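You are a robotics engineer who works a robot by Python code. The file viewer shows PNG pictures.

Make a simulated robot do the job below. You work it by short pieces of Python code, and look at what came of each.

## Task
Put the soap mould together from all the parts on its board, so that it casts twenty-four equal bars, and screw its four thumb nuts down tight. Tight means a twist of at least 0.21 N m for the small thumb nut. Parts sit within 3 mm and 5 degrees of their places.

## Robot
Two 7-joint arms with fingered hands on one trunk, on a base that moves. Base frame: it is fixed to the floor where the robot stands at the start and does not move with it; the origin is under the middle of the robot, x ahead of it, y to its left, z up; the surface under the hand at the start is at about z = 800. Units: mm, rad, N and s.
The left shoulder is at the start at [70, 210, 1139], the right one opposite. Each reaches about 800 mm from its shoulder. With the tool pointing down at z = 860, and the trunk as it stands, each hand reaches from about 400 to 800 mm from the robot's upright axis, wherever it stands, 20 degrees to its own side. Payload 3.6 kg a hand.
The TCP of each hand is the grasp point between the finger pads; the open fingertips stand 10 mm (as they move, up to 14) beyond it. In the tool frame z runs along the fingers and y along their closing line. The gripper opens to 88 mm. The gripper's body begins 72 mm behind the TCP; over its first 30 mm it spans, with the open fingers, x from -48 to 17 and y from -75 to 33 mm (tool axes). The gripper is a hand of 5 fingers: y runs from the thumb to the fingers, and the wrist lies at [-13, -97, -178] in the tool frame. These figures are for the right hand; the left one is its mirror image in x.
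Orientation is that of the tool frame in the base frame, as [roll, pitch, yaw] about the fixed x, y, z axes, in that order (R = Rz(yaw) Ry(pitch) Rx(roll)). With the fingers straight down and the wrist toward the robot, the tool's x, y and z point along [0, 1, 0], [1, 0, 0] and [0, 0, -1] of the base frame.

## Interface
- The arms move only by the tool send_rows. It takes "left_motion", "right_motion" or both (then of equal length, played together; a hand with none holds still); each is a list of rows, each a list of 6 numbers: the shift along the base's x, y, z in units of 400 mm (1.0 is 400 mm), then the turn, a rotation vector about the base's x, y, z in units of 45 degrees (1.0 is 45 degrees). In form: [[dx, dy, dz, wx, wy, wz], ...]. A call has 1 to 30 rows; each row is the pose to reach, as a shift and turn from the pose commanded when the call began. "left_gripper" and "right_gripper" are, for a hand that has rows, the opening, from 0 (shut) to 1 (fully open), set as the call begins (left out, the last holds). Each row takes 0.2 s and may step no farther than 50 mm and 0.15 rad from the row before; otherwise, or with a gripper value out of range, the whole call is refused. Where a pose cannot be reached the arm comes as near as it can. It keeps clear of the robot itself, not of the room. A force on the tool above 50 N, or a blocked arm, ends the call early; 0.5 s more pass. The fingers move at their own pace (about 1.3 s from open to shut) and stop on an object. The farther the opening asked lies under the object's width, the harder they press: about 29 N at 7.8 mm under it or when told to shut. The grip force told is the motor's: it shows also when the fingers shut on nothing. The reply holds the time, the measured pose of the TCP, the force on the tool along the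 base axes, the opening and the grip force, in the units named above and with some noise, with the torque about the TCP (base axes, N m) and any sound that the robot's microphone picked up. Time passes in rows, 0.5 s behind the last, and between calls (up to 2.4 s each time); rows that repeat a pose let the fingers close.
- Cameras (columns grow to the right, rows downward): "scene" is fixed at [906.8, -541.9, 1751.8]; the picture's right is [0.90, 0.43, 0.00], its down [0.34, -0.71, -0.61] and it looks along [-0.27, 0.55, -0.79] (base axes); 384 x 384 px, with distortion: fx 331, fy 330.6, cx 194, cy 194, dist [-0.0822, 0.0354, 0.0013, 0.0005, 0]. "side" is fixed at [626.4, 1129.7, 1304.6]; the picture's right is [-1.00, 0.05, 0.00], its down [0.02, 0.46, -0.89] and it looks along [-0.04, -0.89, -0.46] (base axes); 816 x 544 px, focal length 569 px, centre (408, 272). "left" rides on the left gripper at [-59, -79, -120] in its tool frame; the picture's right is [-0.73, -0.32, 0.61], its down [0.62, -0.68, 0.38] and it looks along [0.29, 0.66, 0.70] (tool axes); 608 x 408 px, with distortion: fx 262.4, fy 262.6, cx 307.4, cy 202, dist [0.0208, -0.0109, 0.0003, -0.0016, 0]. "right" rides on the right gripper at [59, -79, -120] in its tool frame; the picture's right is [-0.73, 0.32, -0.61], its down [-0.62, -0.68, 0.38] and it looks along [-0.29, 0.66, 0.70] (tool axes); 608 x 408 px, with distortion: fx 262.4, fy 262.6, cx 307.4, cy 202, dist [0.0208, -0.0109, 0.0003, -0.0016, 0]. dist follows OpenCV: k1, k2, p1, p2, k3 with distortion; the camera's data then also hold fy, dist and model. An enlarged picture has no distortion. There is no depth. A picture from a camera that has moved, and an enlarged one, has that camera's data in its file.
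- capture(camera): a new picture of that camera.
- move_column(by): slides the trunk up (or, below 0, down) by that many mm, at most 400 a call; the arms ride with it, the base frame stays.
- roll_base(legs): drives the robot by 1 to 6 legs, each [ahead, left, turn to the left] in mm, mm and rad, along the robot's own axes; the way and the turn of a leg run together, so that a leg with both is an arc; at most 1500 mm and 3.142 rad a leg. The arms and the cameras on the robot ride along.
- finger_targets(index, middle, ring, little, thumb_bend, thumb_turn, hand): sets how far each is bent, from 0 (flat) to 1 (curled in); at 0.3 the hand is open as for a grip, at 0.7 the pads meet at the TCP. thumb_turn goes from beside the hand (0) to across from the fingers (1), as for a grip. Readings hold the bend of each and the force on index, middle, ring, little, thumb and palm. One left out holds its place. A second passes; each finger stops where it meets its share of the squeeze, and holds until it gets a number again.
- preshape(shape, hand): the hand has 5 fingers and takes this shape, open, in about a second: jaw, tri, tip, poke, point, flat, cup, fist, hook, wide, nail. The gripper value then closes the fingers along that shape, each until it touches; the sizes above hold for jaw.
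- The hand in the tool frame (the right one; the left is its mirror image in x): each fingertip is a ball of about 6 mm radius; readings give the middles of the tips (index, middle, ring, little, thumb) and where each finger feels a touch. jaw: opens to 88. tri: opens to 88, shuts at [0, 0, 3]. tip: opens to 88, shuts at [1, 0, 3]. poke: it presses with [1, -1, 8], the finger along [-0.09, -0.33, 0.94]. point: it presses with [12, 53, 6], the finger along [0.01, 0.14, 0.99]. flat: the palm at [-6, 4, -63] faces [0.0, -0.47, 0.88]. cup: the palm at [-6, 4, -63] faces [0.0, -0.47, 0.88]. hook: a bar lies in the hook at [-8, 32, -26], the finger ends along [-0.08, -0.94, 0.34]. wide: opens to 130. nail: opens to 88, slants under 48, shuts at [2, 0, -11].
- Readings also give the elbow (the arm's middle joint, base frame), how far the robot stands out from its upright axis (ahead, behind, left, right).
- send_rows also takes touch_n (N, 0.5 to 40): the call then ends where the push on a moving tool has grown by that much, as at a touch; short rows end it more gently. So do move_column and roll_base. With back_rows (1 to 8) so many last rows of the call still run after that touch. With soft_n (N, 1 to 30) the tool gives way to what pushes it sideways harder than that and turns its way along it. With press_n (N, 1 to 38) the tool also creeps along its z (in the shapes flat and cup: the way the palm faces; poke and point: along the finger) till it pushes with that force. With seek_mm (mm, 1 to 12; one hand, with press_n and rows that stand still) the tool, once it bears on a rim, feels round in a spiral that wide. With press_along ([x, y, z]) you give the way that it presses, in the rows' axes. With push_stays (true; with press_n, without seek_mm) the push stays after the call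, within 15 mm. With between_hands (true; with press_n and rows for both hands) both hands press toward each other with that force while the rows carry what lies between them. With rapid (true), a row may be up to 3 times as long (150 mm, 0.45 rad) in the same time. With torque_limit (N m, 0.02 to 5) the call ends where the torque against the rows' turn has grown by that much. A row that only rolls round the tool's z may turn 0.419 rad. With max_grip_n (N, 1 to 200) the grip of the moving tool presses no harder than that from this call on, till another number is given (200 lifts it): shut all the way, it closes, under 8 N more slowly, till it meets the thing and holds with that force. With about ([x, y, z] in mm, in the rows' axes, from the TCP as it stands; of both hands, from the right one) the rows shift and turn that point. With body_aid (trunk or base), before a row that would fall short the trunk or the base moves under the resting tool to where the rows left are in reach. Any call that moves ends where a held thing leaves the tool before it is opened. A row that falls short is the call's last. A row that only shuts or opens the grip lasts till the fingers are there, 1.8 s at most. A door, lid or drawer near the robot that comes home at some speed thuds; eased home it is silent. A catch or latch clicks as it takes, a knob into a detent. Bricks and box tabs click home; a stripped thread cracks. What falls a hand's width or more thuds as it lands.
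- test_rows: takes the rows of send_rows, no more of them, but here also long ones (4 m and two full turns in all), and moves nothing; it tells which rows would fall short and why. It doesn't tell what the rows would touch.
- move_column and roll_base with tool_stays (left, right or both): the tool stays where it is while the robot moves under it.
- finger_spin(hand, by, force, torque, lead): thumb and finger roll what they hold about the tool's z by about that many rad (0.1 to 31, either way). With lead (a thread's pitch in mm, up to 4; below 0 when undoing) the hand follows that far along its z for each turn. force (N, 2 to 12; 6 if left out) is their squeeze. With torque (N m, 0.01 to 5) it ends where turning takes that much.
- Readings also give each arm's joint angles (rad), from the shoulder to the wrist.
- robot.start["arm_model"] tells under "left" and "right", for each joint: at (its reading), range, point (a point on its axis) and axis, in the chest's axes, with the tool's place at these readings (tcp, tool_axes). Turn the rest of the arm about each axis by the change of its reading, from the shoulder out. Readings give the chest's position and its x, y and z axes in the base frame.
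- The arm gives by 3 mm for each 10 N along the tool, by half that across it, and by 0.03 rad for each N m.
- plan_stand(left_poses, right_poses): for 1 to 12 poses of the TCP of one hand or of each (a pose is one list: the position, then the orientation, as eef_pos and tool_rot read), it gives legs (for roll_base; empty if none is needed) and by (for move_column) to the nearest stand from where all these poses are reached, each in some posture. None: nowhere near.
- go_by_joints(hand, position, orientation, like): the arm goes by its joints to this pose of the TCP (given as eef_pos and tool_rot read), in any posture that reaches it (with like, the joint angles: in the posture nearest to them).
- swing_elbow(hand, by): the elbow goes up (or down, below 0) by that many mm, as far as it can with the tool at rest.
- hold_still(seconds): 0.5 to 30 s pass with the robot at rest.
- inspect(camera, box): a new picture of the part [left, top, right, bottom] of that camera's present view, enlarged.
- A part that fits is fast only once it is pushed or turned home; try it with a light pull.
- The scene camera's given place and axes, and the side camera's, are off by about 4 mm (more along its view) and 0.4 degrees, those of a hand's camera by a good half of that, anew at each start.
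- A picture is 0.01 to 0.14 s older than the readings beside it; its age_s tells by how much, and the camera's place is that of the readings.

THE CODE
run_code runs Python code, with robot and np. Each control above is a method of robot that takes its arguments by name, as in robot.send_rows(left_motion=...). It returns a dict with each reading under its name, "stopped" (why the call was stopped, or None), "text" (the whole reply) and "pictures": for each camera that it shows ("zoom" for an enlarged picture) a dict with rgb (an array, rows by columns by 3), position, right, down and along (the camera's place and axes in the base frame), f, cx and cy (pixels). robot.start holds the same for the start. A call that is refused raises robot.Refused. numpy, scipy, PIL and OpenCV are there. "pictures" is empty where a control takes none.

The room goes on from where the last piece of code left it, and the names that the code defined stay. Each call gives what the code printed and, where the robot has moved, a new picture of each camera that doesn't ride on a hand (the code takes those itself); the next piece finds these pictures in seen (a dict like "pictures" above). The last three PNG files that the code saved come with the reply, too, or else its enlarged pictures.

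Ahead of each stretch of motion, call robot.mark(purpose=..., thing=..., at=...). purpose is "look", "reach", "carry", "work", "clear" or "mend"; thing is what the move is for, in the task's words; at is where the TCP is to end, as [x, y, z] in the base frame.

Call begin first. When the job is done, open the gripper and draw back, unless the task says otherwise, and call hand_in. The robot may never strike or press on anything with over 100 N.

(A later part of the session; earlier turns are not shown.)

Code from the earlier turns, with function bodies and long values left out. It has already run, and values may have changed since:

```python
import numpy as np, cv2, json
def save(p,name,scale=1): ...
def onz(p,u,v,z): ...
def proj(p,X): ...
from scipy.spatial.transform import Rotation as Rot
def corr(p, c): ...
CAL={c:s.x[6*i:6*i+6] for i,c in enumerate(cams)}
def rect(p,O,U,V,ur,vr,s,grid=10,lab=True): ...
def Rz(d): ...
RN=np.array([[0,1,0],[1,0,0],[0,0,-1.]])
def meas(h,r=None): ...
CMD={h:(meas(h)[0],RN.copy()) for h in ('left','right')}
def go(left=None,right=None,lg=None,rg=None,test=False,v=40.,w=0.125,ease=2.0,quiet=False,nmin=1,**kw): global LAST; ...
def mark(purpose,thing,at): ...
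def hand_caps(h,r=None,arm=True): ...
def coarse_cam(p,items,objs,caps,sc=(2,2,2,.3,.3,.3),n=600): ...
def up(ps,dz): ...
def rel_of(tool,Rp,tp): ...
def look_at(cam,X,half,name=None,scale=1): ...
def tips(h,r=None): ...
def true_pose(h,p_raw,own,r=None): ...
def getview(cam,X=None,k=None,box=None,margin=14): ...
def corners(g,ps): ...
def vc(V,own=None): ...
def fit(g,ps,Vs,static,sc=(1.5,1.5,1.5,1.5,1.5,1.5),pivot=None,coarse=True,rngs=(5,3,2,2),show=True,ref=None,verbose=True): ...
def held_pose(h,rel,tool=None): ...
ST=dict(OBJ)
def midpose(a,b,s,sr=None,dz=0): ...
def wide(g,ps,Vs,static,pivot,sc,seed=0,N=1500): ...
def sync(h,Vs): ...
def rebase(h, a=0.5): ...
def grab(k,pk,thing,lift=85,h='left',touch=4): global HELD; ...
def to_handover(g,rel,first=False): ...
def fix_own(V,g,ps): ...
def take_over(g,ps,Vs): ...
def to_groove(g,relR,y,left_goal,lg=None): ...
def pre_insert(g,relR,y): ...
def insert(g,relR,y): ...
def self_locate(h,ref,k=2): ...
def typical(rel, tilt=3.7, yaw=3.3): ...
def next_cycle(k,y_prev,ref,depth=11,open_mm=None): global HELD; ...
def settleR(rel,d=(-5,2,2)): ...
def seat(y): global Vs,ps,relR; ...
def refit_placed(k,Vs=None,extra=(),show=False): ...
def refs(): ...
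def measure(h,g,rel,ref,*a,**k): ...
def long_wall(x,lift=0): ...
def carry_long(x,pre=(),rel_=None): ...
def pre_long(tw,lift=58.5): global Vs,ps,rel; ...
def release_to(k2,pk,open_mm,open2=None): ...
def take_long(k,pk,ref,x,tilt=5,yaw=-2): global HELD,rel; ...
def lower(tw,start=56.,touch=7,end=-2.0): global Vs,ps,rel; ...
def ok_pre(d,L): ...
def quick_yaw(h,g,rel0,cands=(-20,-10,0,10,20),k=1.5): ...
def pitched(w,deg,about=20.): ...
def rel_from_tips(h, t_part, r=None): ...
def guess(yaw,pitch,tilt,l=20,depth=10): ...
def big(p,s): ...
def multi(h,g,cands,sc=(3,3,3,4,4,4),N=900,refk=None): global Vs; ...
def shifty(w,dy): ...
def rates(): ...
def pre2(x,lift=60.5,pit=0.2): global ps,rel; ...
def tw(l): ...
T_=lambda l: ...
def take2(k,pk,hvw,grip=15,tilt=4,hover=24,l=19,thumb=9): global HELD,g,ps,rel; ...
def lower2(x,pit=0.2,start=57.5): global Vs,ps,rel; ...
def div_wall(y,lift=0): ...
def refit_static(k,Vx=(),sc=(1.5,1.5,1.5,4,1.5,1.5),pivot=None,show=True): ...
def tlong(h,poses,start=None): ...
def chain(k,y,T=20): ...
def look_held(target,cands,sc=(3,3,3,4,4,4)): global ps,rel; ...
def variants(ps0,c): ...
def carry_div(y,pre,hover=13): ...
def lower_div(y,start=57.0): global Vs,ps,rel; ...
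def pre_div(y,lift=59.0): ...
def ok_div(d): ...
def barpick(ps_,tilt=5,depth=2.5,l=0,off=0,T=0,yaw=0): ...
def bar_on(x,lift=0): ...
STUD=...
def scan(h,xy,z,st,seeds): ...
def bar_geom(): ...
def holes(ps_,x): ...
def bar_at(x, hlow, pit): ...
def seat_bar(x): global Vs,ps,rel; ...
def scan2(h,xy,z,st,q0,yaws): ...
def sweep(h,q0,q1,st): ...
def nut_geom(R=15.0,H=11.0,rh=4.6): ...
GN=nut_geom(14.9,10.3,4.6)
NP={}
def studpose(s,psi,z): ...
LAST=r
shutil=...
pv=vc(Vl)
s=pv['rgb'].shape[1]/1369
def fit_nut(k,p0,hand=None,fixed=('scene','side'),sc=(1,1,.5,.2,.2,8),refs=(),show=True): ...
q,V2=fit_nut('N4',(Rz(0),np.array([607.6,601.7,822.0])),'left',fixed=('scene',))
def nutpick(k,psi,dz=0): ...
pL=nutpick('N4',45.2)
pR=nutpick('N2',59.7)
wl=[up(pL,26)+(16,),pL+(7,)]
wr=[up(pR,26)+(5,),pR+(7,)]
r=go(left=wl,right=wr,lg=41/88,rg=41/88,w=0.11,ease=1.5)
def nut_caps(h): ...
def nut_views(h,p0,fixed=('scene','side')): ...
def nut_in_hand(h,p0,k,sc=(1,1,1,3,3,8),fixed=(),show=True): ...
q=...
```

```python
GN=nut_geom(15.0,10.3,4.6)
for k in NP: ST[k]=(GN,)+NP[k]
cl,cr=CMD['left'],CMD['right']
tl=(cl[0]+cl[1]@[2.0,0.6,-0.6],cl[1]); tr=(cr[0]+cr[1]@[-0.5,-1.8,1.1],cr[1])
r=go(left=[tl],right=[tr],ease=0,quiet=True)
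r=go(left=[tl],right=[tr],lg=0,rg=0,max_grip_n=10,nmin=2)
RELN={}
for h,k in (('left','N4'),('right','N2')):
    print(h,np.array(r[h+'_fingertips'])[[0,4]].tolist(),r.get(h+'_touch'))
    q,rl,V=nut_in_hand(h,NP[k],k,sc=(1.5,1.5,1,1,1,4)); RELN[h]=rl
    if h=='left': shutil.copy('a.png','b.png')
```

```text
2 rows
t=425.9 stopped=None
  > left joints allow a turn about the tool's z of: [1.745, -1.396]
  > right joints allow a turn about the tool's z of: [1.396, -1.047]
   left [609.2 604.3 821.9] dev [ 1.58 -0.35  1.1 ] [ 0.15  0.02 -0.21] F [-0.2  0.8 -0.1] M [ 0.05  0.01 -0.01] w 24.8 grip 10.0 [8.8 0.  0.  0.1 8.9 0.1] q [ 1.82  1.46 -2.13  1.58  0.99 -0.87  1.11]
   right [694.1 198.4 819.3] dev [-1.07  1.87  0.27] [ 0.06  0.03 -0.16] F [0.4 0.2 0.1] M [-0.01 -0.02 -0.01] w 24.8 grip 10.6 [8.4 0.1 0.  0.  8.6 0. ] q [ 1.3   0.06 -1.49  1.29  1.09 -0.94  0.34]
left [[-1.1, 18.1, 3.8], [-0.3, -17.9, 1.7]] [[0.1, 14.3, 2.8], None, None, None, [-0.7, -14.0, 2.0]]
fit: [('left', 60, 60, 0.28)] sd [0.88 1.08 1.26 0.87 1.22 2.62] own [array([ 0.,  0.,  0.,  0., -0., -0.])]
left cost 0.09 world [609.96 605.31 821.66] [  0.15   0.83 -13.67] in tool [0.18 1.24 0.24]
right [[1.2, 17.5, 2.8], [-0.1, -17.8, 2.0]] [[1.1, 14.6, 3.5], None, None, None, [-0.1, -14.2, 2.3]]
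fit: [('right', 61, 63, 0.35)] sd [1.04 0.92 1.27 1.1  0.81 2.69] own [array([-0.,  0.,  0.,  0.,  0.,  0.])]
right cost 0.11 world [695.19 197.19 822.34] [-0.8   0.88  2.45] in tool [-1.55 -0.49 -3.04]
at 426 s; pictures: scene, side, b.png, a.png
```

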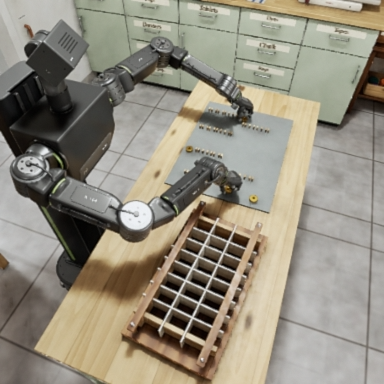

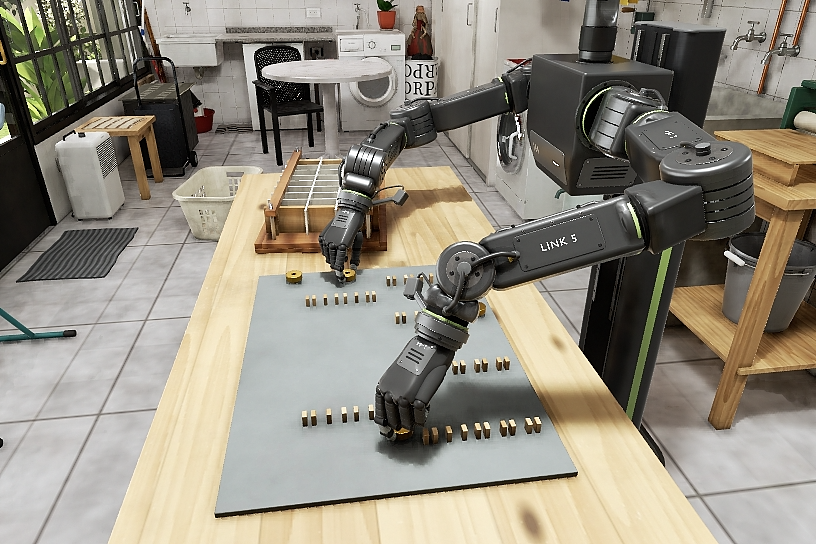

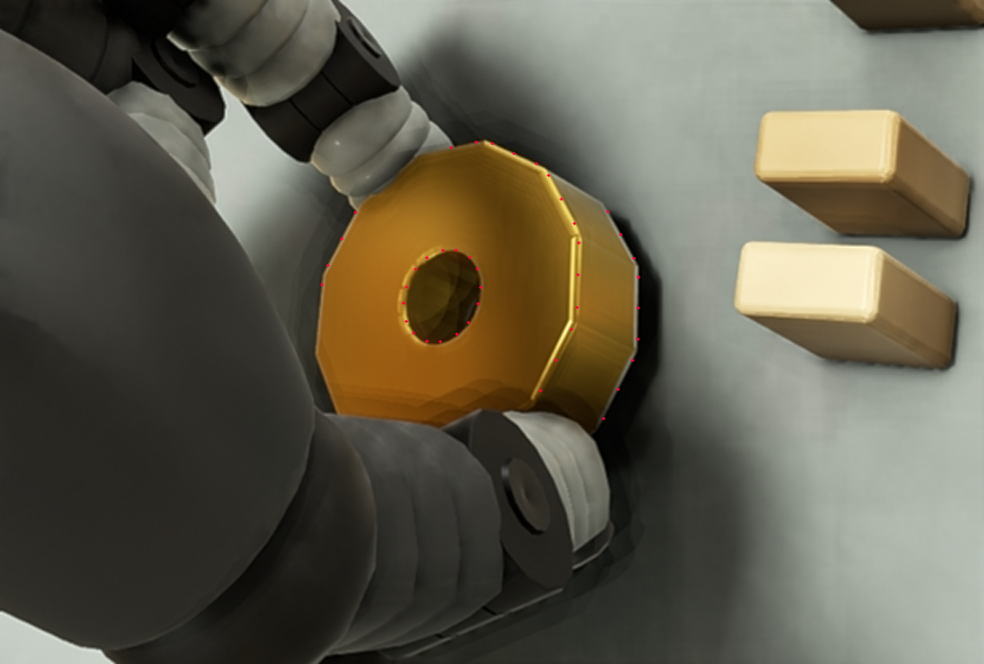

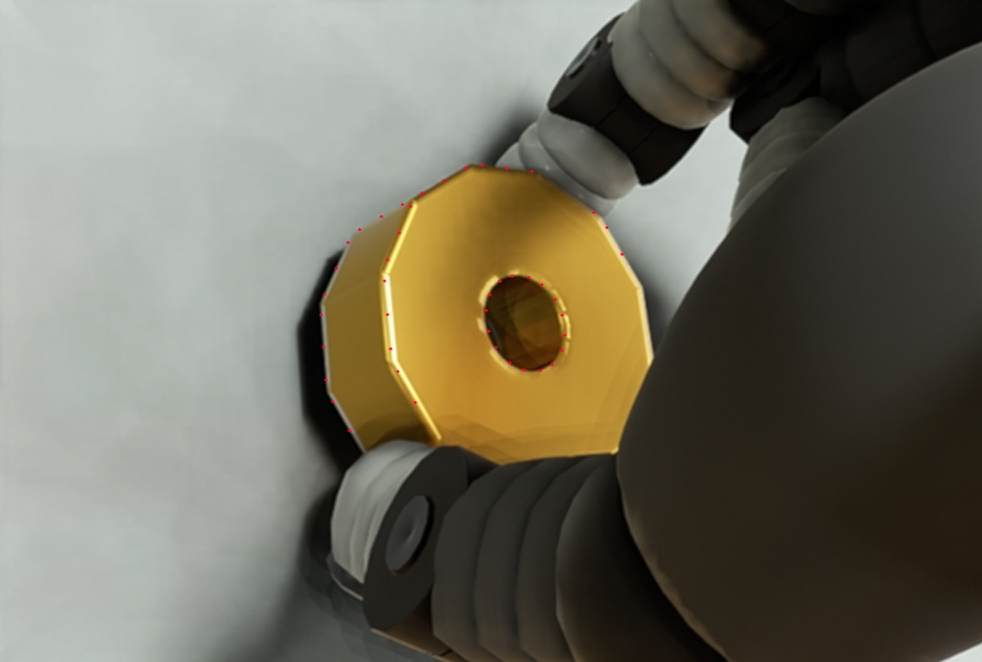

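```python
for h,k in (('left','N4'),('right','N2')): ST.pop(k); CMD[h]=(meas(h)[0],CMD[h][1])
def over(h,s,psi,gap): R_=Rz(psi)@RN; return np.r_[STUD[s],903.1+15+gap]-R_@RELN[h][1],R_
cl,cr=CMD['left'],CMD['right']; hl=over('left','S1',12,7); hr=over('right','S3',45,7)
ml=midpose(cl,hl,0.25,0.25); ml=(np.r_[ml[0][:2],895],ml[1]); 
wl=[up(cl,16)+(8,),up(cl,45)+(20,),ml,(hl[0]+[0,50,18],hl[1]),hl+(14,)]
wr=[up(cr,16)+(8,),up(cr,50)+(20,),(np.array([690,130,940.]),Rz(58)@RN),(hr[0]+[0,50,18],hr[1]),hr+(14,)]
r=go(left=wl,right=wr,test=True); assert 'every row' in r['text']
mark('carry','thumb nut',hl[0]); r=go(left=wl,right=wr)
for h in ('left','right'): print(h,np.array(r[h+'_fingertips'])[[0,4]].tolist())
save(look_at('left',np.r_[STUD['S1'],910],60),'a.png',1.4); save(look_at('right',np.r_[STUD['S3'],910],60),'b.png',1.4); save(look_at('side',np.r_[STUD['S1'],910],35),'c.png',1.1)
```

```text
24 rows; every row is in reach
left fingertips at the last pose, as now bent (base frame): [[674.0, 49.0, 921.0], [652.0, 52.0, 971.0], [646.0, 65.0, 977.0], [644.0, 74.0, 981.0], [639.0, 42.0, 922.0]]
right fingertips at the last pose, as now bent (base frame): [[671.0, -366.0, 919.0], [662.0, -386.0, 968.0], [670.0, -398.0, 974.0], [676.0, -405.0, 979.0], [647.0, -392.0, 920.0]]
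24 rows
t=432.3 stopped=None
  > left joints allow a turn about the tool's z of: [2.618, -1.222]
  > right joints allow a turn about the tool's z of: [1.222, -0.524]
   left [657.1  46.3 923.8] dev [-0.93  1.76 -1.54] [-0.14 -0.18  0.1 ] F [-0.7 -1.4 -0.2] M [-0.01  0.02  0.01] w 24.8 grip 10.4 [8.8 0.  0.  0.  8.7 0. ] q [ 2.12  0.26 -2.09  1.97  1.25 -1.18  1.91]
   right [ 660.  -379.1  921.9] dev [ 0.36 -1.51 -0.16] [-0.11  0.43  0.33] F [-0.2 -0.4 -1.1] M [-0.03 -0.03  0.03] w 24.8 grip 9.9 [8.7 0.  0.1 0.  8.8 0. ] q [ 1.27  1.58 -1.22  1.78  1.92 -1.06 -0.58]
left [[-1.1, 17.5, 3.4], [-1.7, -18.2, 1.9]]
right [[1.2, 17.5, 2.8], [0.4, -17.6, 1.6]]
at 432 s; pictures: scene, side, a.png, b.png, c.png
```

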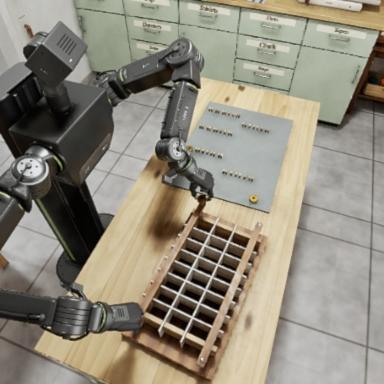

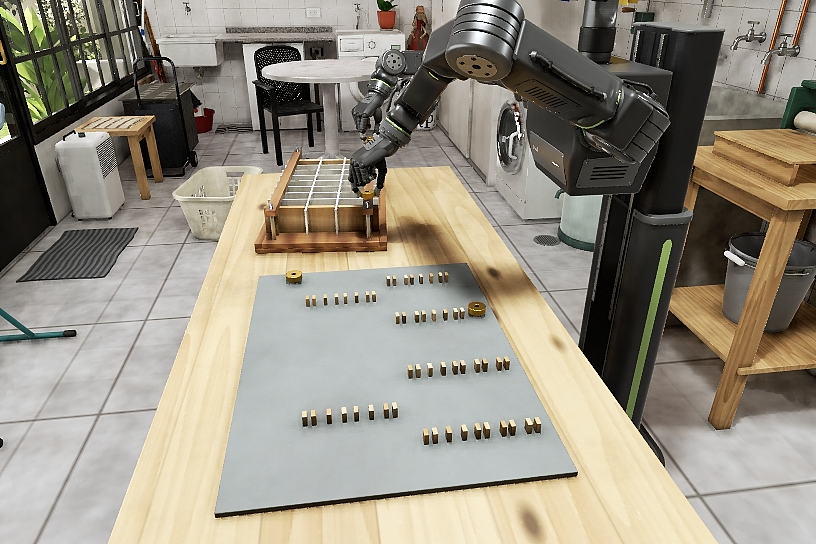

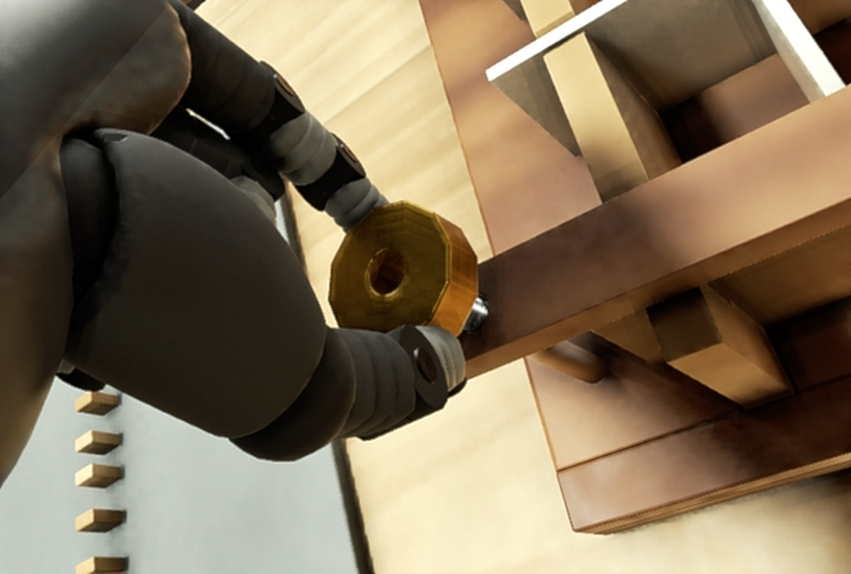

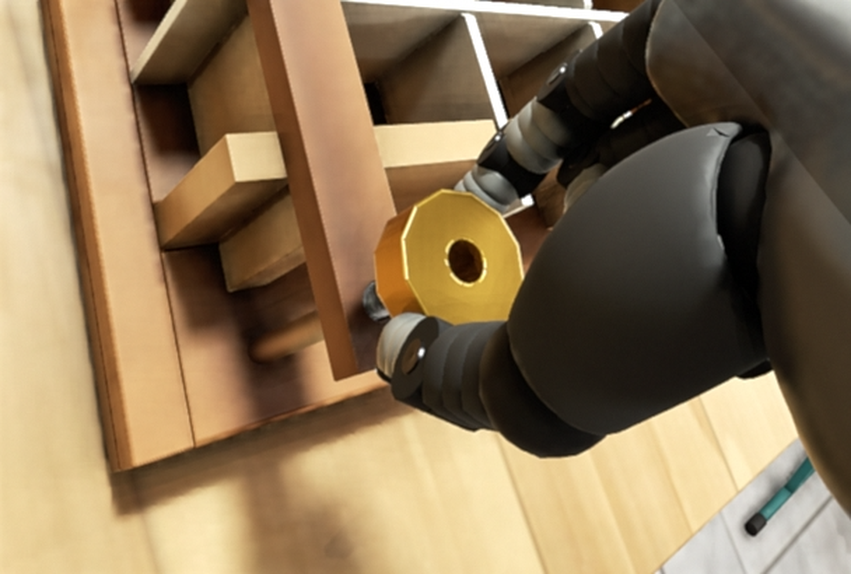

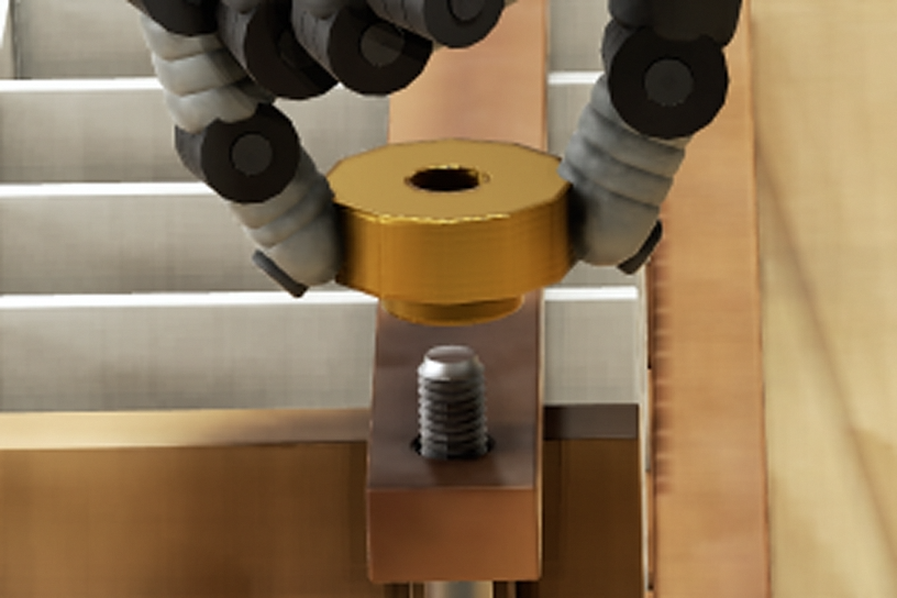

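```python
REFN=['base','n4','f2','L1','L2','L3','L4','b1','b2']
def nut_pose(h,s,p0=None,fixed=('scene','side'),sc=(1.2,1.2,1.2,3,3,8),tag=None,N=500):
    p0=p0 or held_pose(h,RELN[h]); others=[v for kk,v in ST.items()]; rf=[ST[x] for x in REFN]
    V=[getview(h,box=[0,0,608,408],k=3)]; V[0]['caps']=nut_caps(h)[:-2]+hand_caps(h,None,False)[-3:]
    for c in fixed:
        v=getview(c,corners(GN,p0),k=6,margin=20); v['caps']=nut_caps('left')+nut_caps('right'); V.append(v)
    V[0]['own']=coarse_cam(vc(V[0],np.zeros(6)),rf,others+[(GN,)+p0],hand_caps(h,None,False),sc=(.8,.8,.8,.12,.12,.12),n=500)
    best=None
    for y0 in (0,12,-12):
        q,c=wide(GN,(p0[0]@Rz(y0),p0[1]),V[:1],others,p0[1]-[0,0,5],sc,N=N)
        if best is None or c<best[0]: best=(c,q)
    q=fit(GN,best[1],V,others,pivot=best[1][1],sc=(1,1,1,sc[3]/2,sc[4]/2,5),coarse=False,show=True,ref=rf,rngs=(4,3,2,2))
    if tag: shutil.copy('a.png',tag)
    tp=true_pose(h,V[0]['p'],V[0]['own']); rl=rel_of(tp,*q); bot=q[1]-15*q[0][:,2]
    print(h,'cost %.2f'%best[0],'bore mouth off stud',bot-np.r_[STUD[s],903.1],'axis lean deg',np.degrees(q[0][:2,2]),'in tool',rl[1]); return q,rl,tp
QL=nut_pose('left','S1',tag='c.png'); shutil.copy('b.png','d.png'); QR=nut_pose('right','S3')
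```

```text
fit: [('left', 65, 68, 0.5), ('scene', 89, 89, 0.38), ('side', 78, 78, 0.69)] sd [0.19 0.17 0.16 0.77 1.2  3.  ] own [array([ 0.7 , -0.78,  0.77, -0.02, -0.  ,  0.06])]
left cost 0.36 bore mouth off stud [-0.32 -1.15  6.16] axis lean deg [-0.3   0.22] in tool [-2.02  0.4  -1.11]
fit: [('right', 67, 67, 0.26)] sd [0.99 0.33 1.35 1.68 1.17 3.1 ] own [array([ 0.09,  1.33, -0.6 , -0.12, -0.02, -0.05])]
right cost 0.07 bore mouth off stud [-0.29 -0.2   7.32] axis lean deg [0.9  0.44] in tool [ 0.65  1.74 -3.66]
at 432 s; pictures: d.png, a.png, b.png
```

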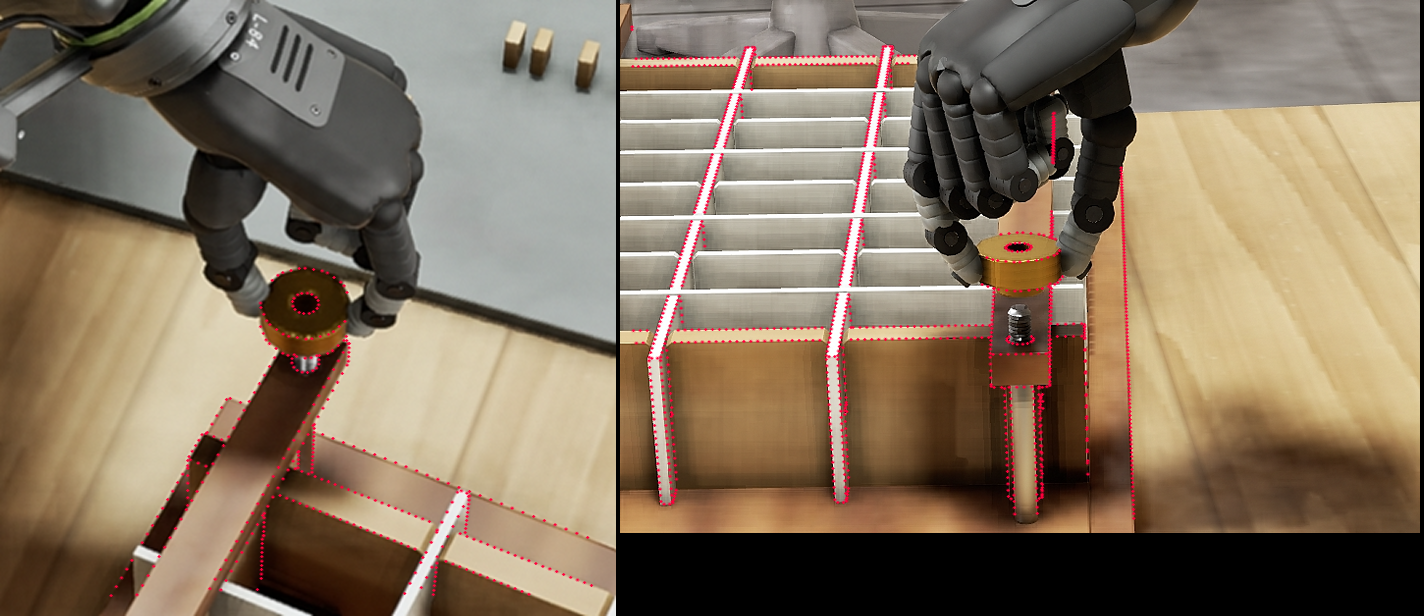

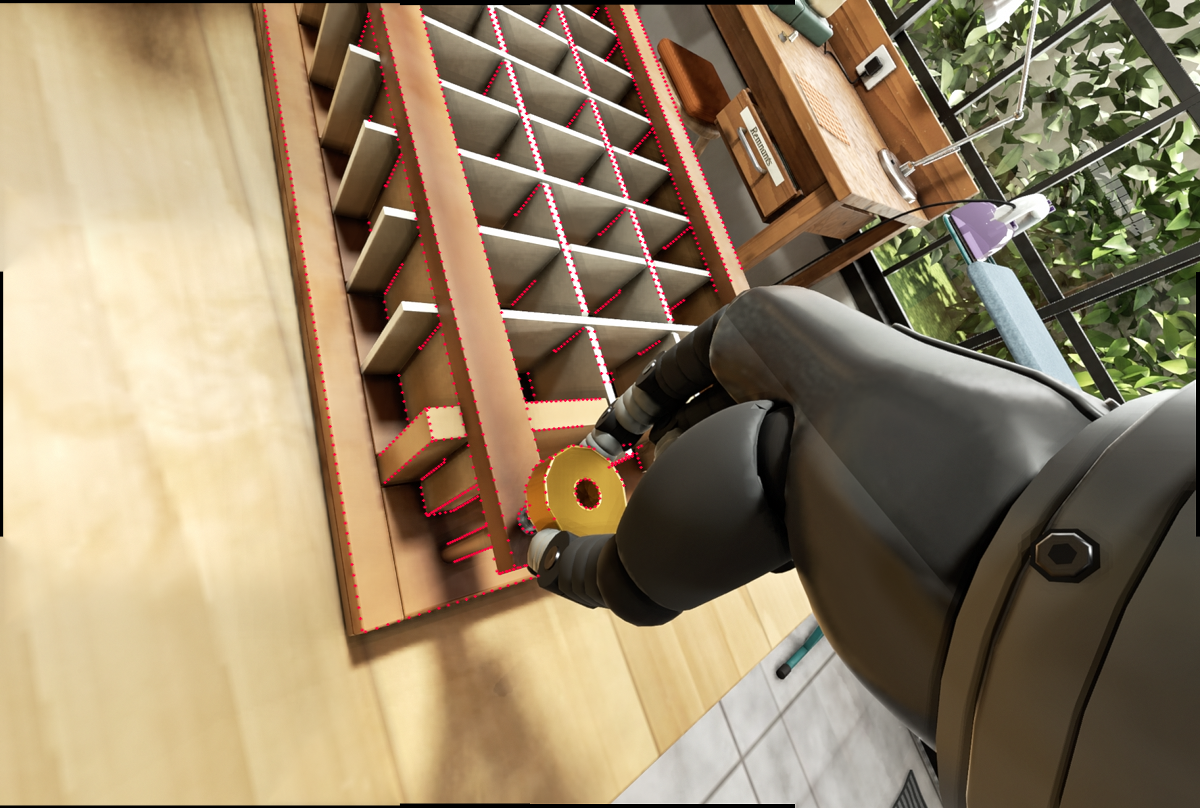

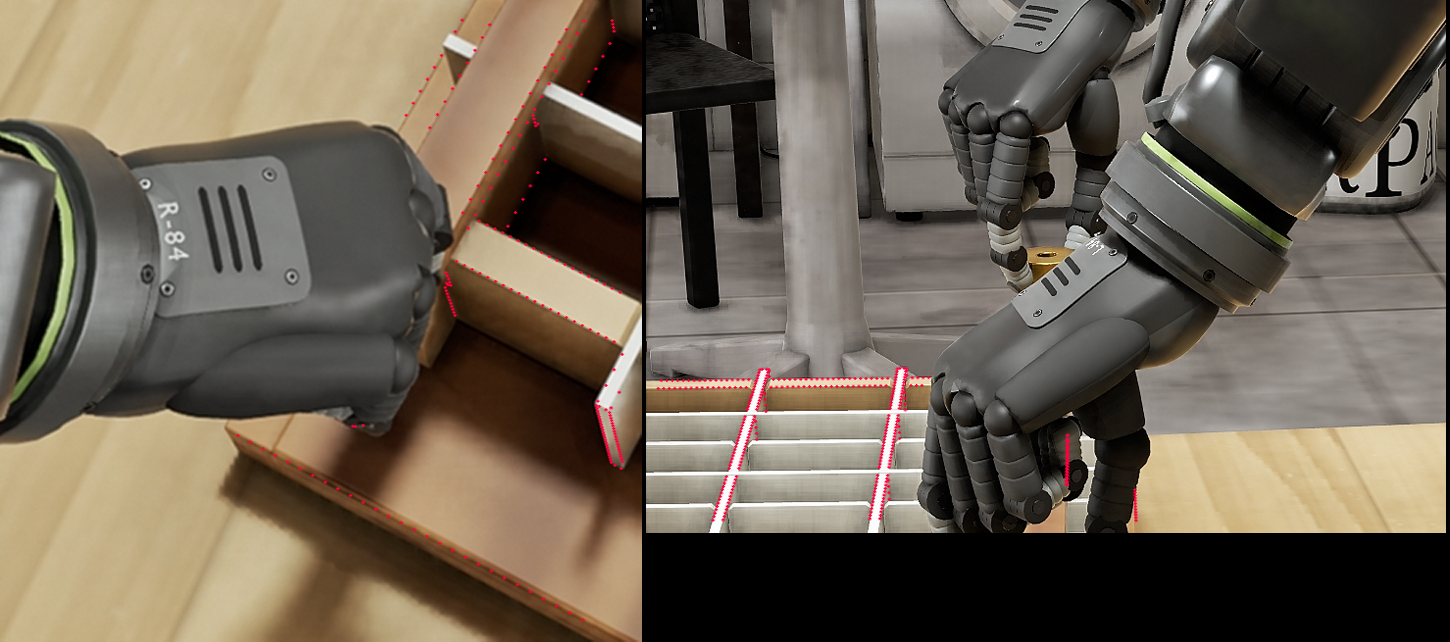

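```python
RELN['left']=QL[1]; RELN['right']=QR[1]; CMD['left']=QL[2]; CMD['right']=QR[2]
def put_nut(h,s,Q,depth=7,touch=2.5):
    q=Q[0]; bot=q[1]-15*q[0][:,2]; dv=np.r_[STUD[s],903.1]-bot; c0=CMD[h]
    a=(c0[0]+[dv[0],dv[1],min(-0.5,dv[2]+2.5)],c0[1]); b=(c0[0]+dv-[0,0,depth],c0[1])
    mark('carry','thumb nut',b[0]); return go(**{h:[a+(2.,),b+(1.6,)]},ease=0,touch_n=touch)
r=put_nut('left','S1',QL)
QL=nut_pose('left','S1'); save(look_at('side',np.r_[STUD['S1'],905],30),'c.png',1.1)
```

```text
8 rows
t=434.2 stopped=None
  > left joints allow a turn about the tool's z of: [1.047, -1.222]
   left [657.   46.9 912. ] dev [-1.32 -0.01  2.01] [-0.09 -0.06  0.02] F [ 1.1 -0.5 -0.5] M [ 0.    0.03 -0.01] w 24.8 grip 10.4 [9.3 0.  0.  0.  8.5 0. ] q [ 2.09  0.26 -2.11  1.98  1.22 -1.18  1.93]
fit: [('left', 61, 64, 0.5), ('scene', 87, 88, 0.29), ('side', 77, 78, 0.6)] sd [0.19 0.17 0.16 0.82 1.3  3.13] own [array([ 0.25, -1.02, -0.33,  0.04, -0.05,  0.03])]
left cost 0.20 bore mouth off stud [-0.42 -0.21 -5.44] axis lean deg [-0.67  1.78] in tool [-1.11  0.7  -0.07]
at 434 s; pictures: scene, side, a.png, b.png, c.png
```

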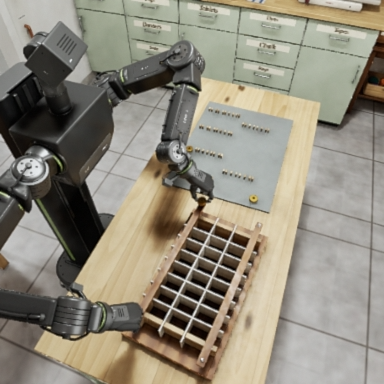

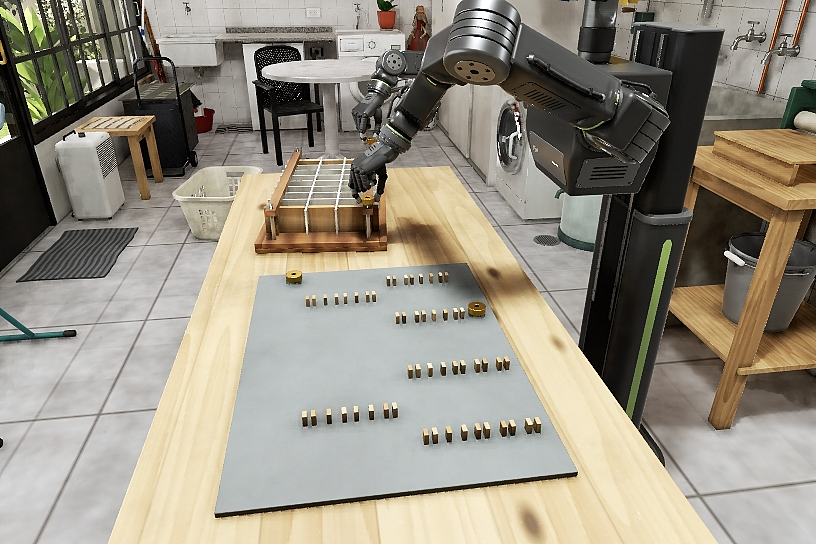

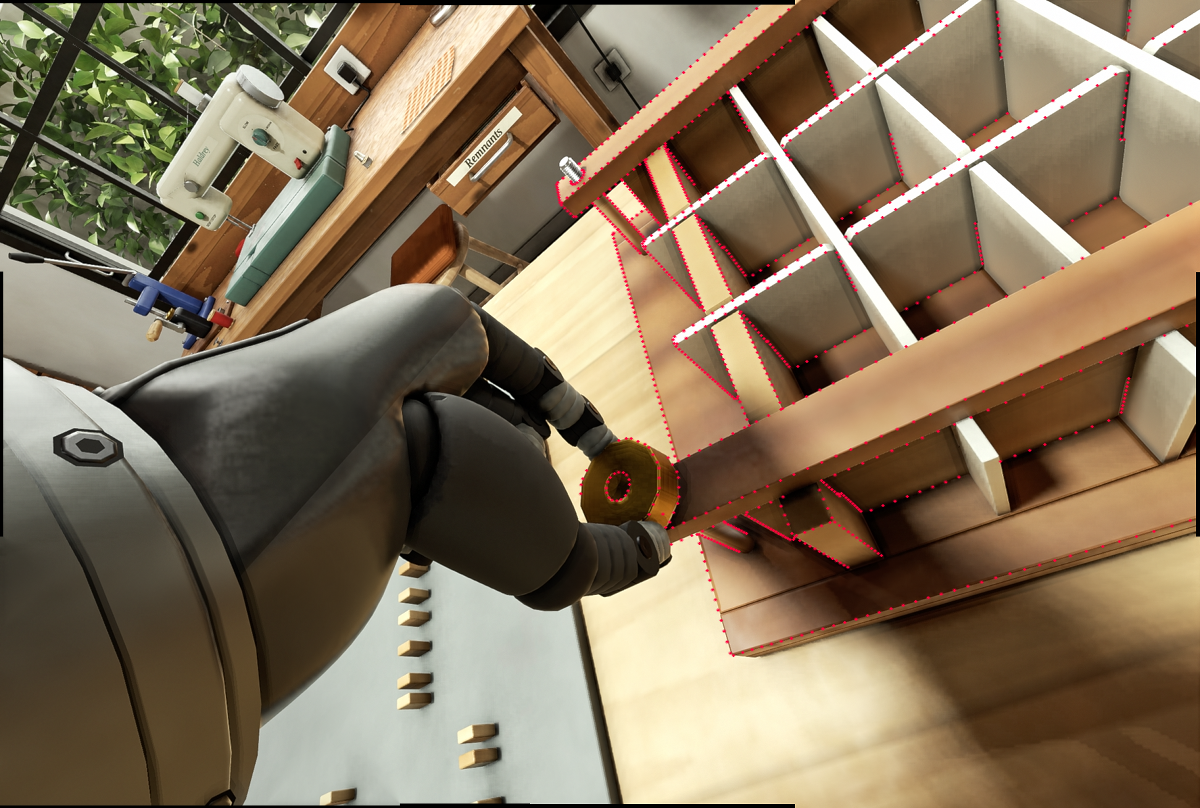

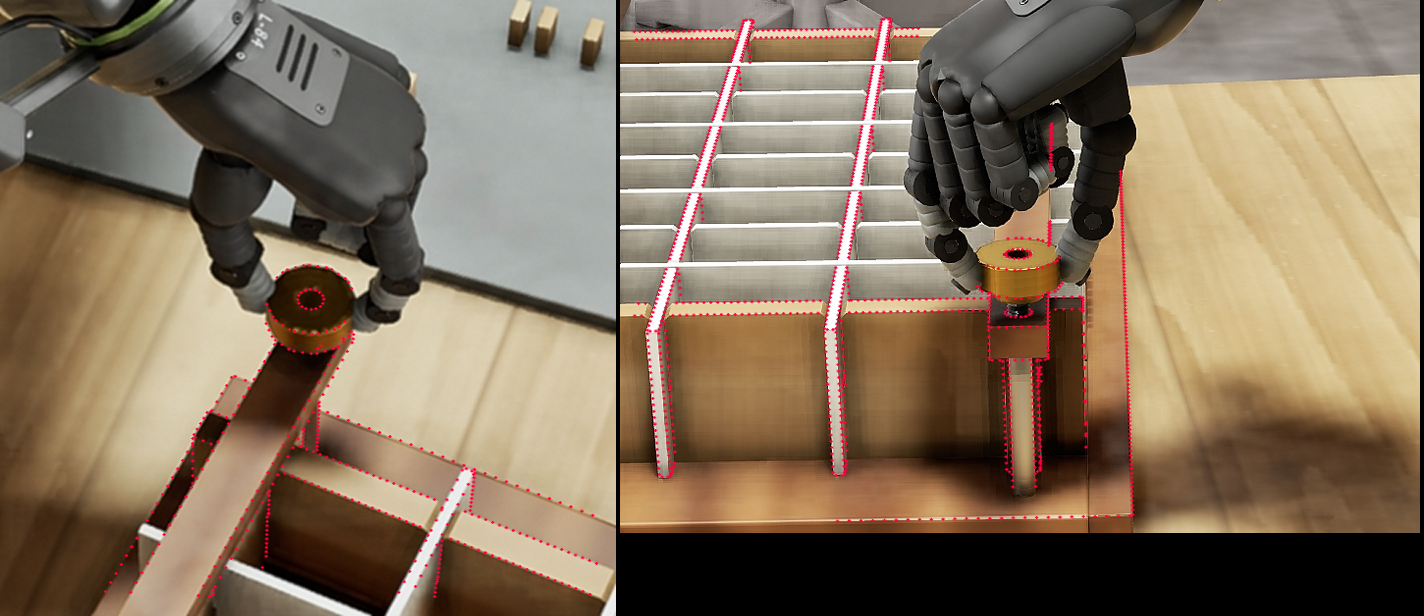

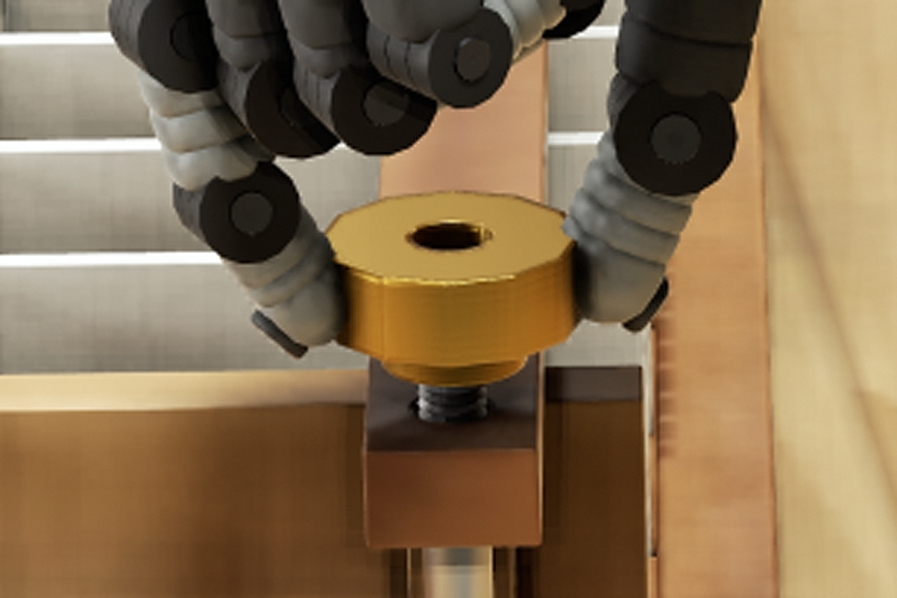

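```python
c0=CMD['left']; mark('carry','thumb nut',up(c0,-5)[0]); r=go(left=[up(c0,-5.5)],v=1.2,ease=0,touch_n=2.0)
QL=nut_pose('left','S1'); save(look_at('side',np.r_[STUD['S1'],905],30),'c.png',1.1); print(r['text'][:200])
```

```text
5 rows
t=434.9 stopped=stopped in row 1 (left hand): the force on the tool changed by as much as was asked; the commanded pose now lies on the row's line, as far along as the tool got
  > left joints allow a turn about the tool's z of: [1.047, -1.222]
  > stopped in row 1 (left hand): the force on the tool changed by as much as was asked; the commanded pose now lies on the row's line, as far along as the tool got
   left [655.9  47.  910.1] dev [-2.42  0.09  5.61] [-0.04 -0.04  0.02] F [ 2.  -0.9 -2. ] M [ 0.02 -0.04 -0.05] w 24.9 grip 9.9 [9.5 0.  0.  0.  8.1 0. ] q [ 2.09  0.26 -2.11  1.98  1.22 -1.18  1.93]
fit: [('left', 59, 66, 0.54), ('scene', 86, 89, 0.44), ('side', 76, 77, 0.44)] sd [0.19 0.16 0.16 0.81 1.16 3.19] own [array([ 1.05, -1.19, -1.08,  0.05,  0.03, -0.  ])]
left cost 0.26 bore mouth off stud [-0.07 -0.1  -6.49] axis lean deg [ 0.31 -0.62] in tool [-0.99  2.93 -0.94]
time_s: 434.9
left_eef_pos: [655.9, 47.0, 910.1]
left_tool_rot: [3.139, 0.003, 1.782]
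left_force: [2.0, -0.9, -2.0]
left_wrist_torque: [0.02, -0.04, -0.05]
left_width: 24.9
left_finger_force: 9.9
left
at 435 s; pictures: scene, side, a.png, b.png, c.png
```

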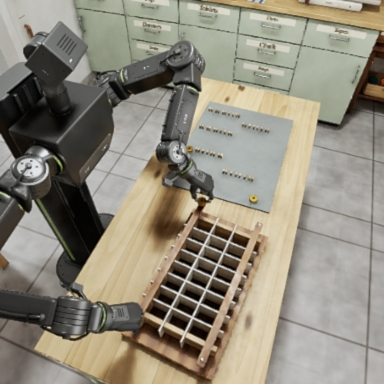

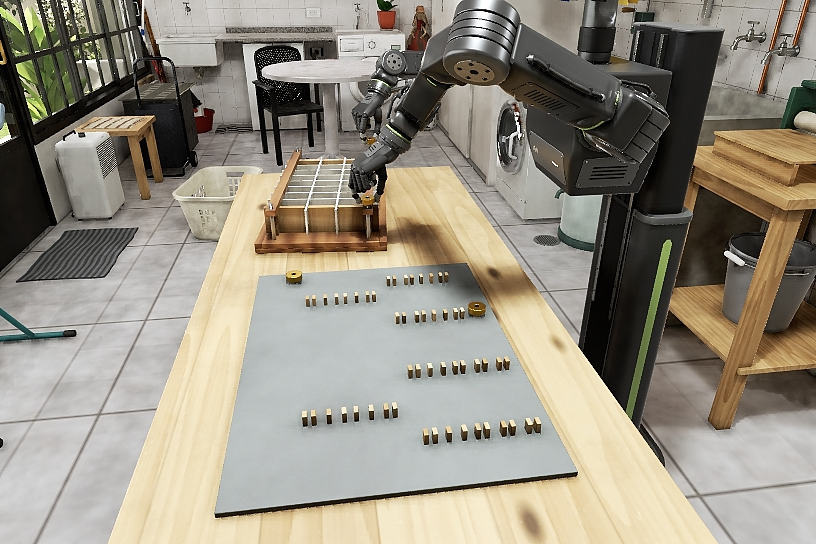

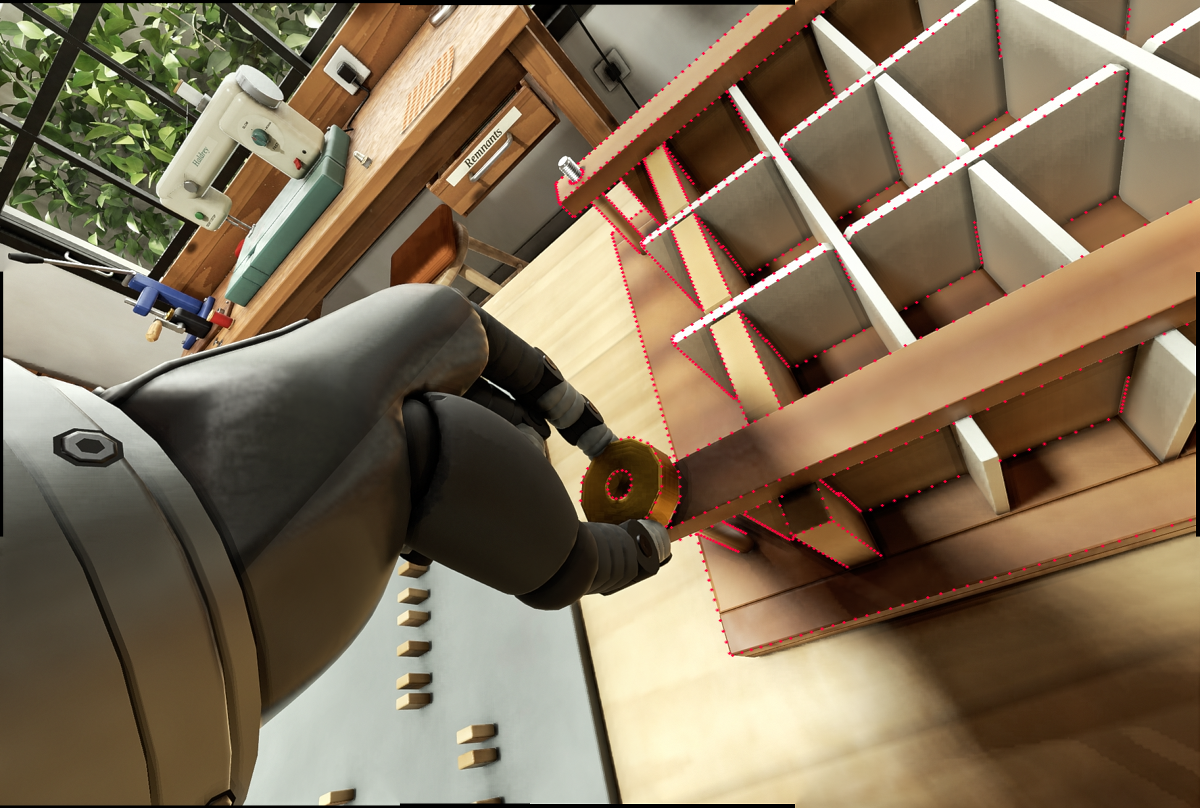

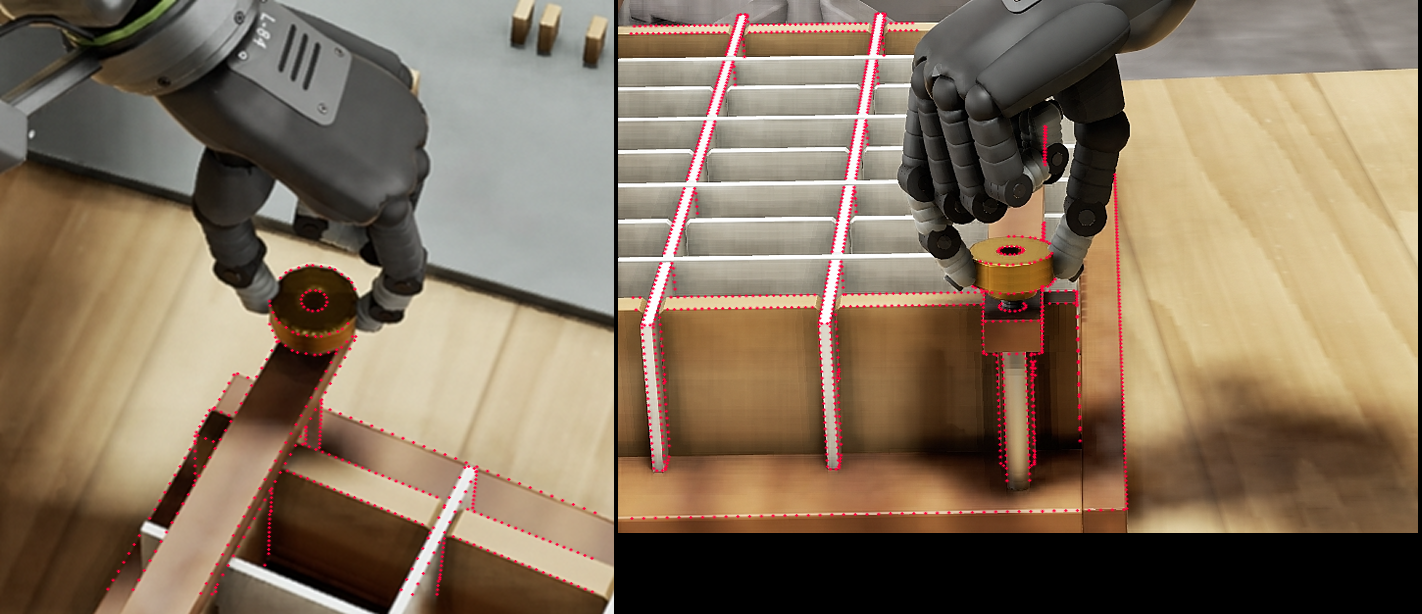

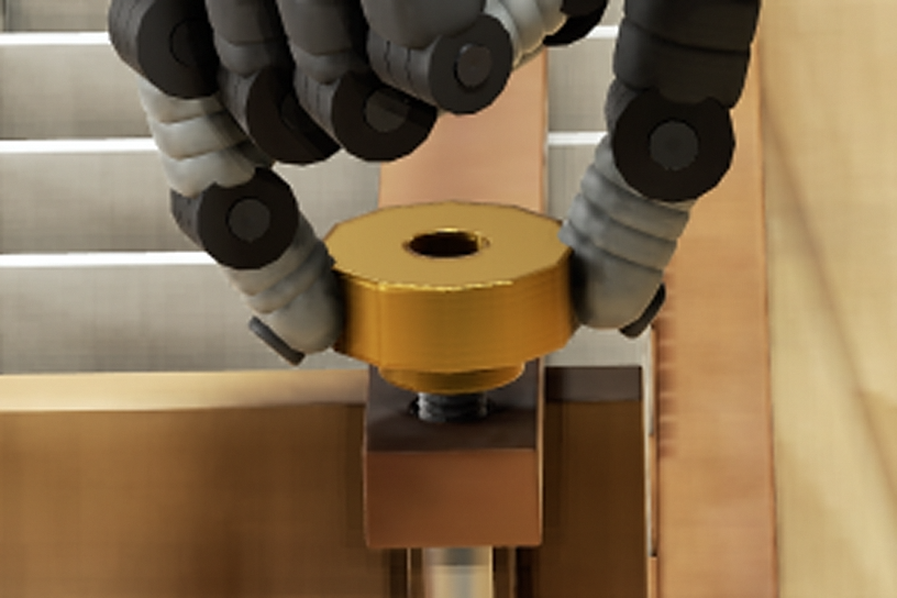

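```python
import inspect as _i
QR=nut_pose('right','S3')
```

```text
fit: [('right', 66, 66, 0.26), ('side', 33, 35, 0.5)] sd [0.3  0.21 0.31 1.18 1.03 3.04] own [array([-0.02,  1.32, -0.64, -0.12, -0.03, -0.05])]
right cost 0.06 bore mouth off stud [-0.41 -0.2   6.76] axis lean deg [0.84 0.69] in tool [ 0.53  1.89 -3.45]
at 435 s; pictures: a.png, b.png
```

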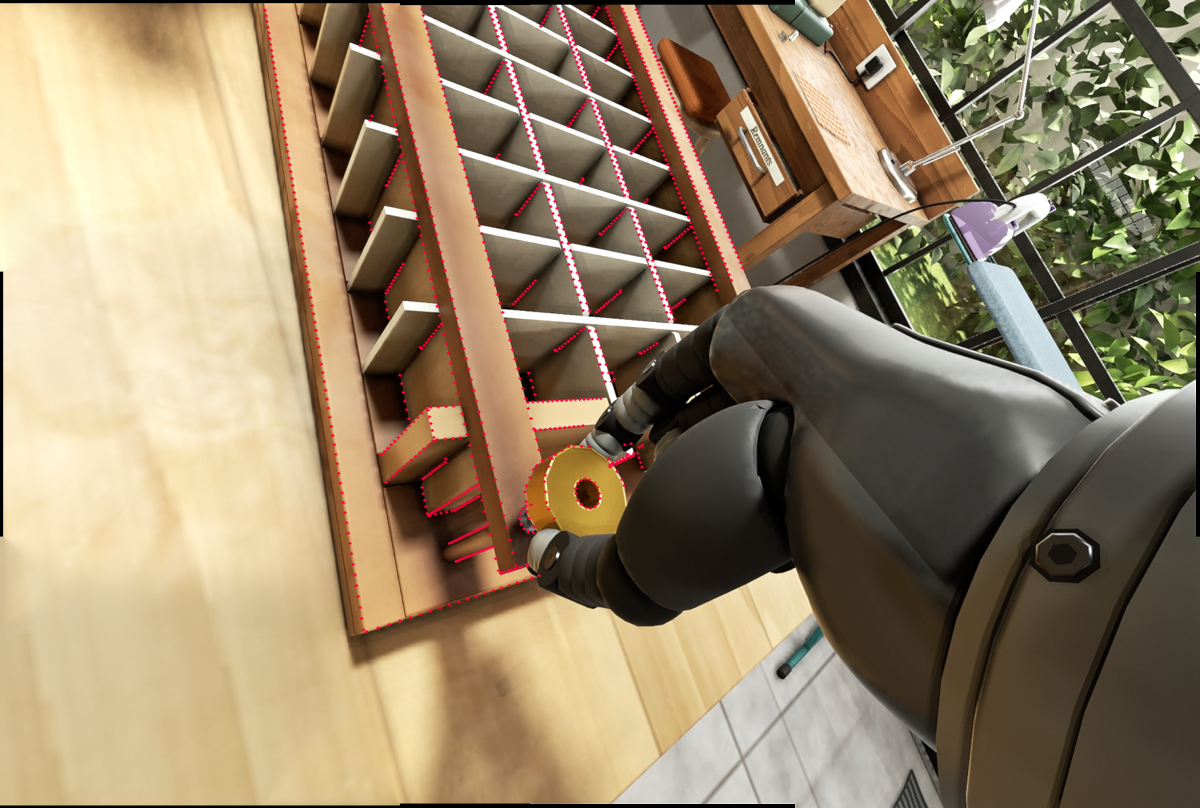

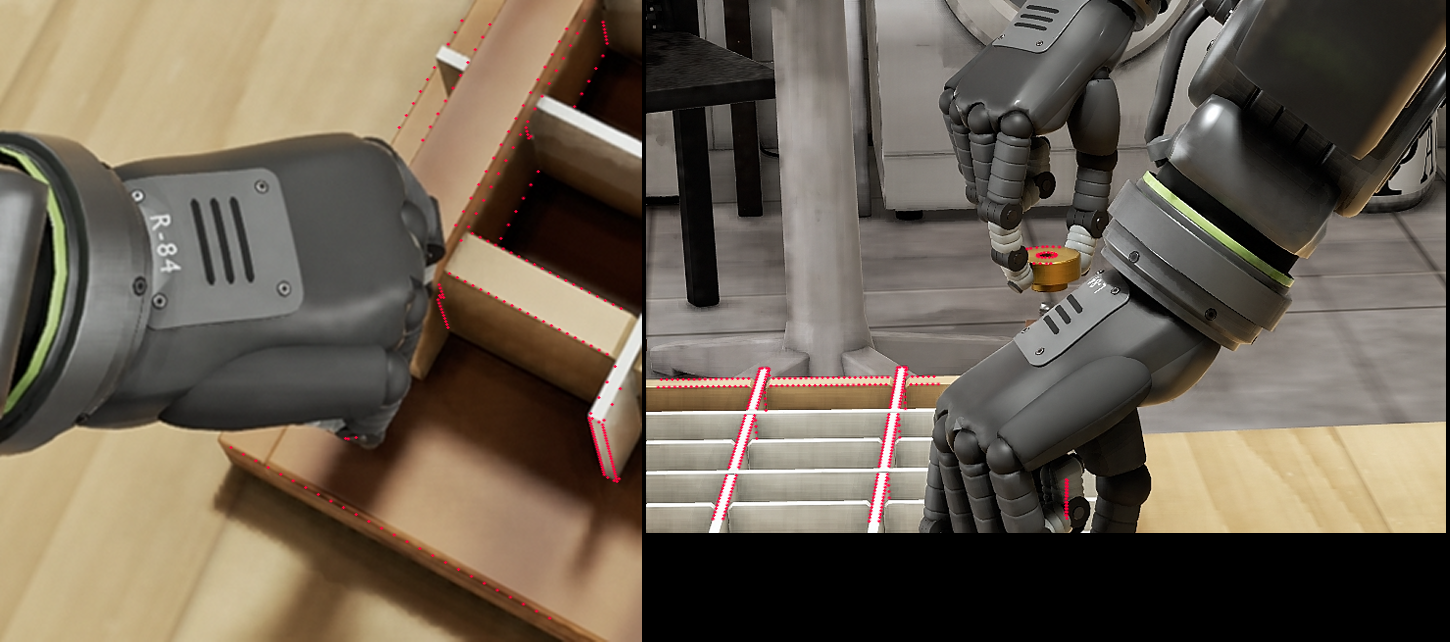

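```python
p=look_at('side',np.r_[STUD['S3'],910],30); save(p,'a.png',1)
```

```text
at 435 s; pictures: a.png
```

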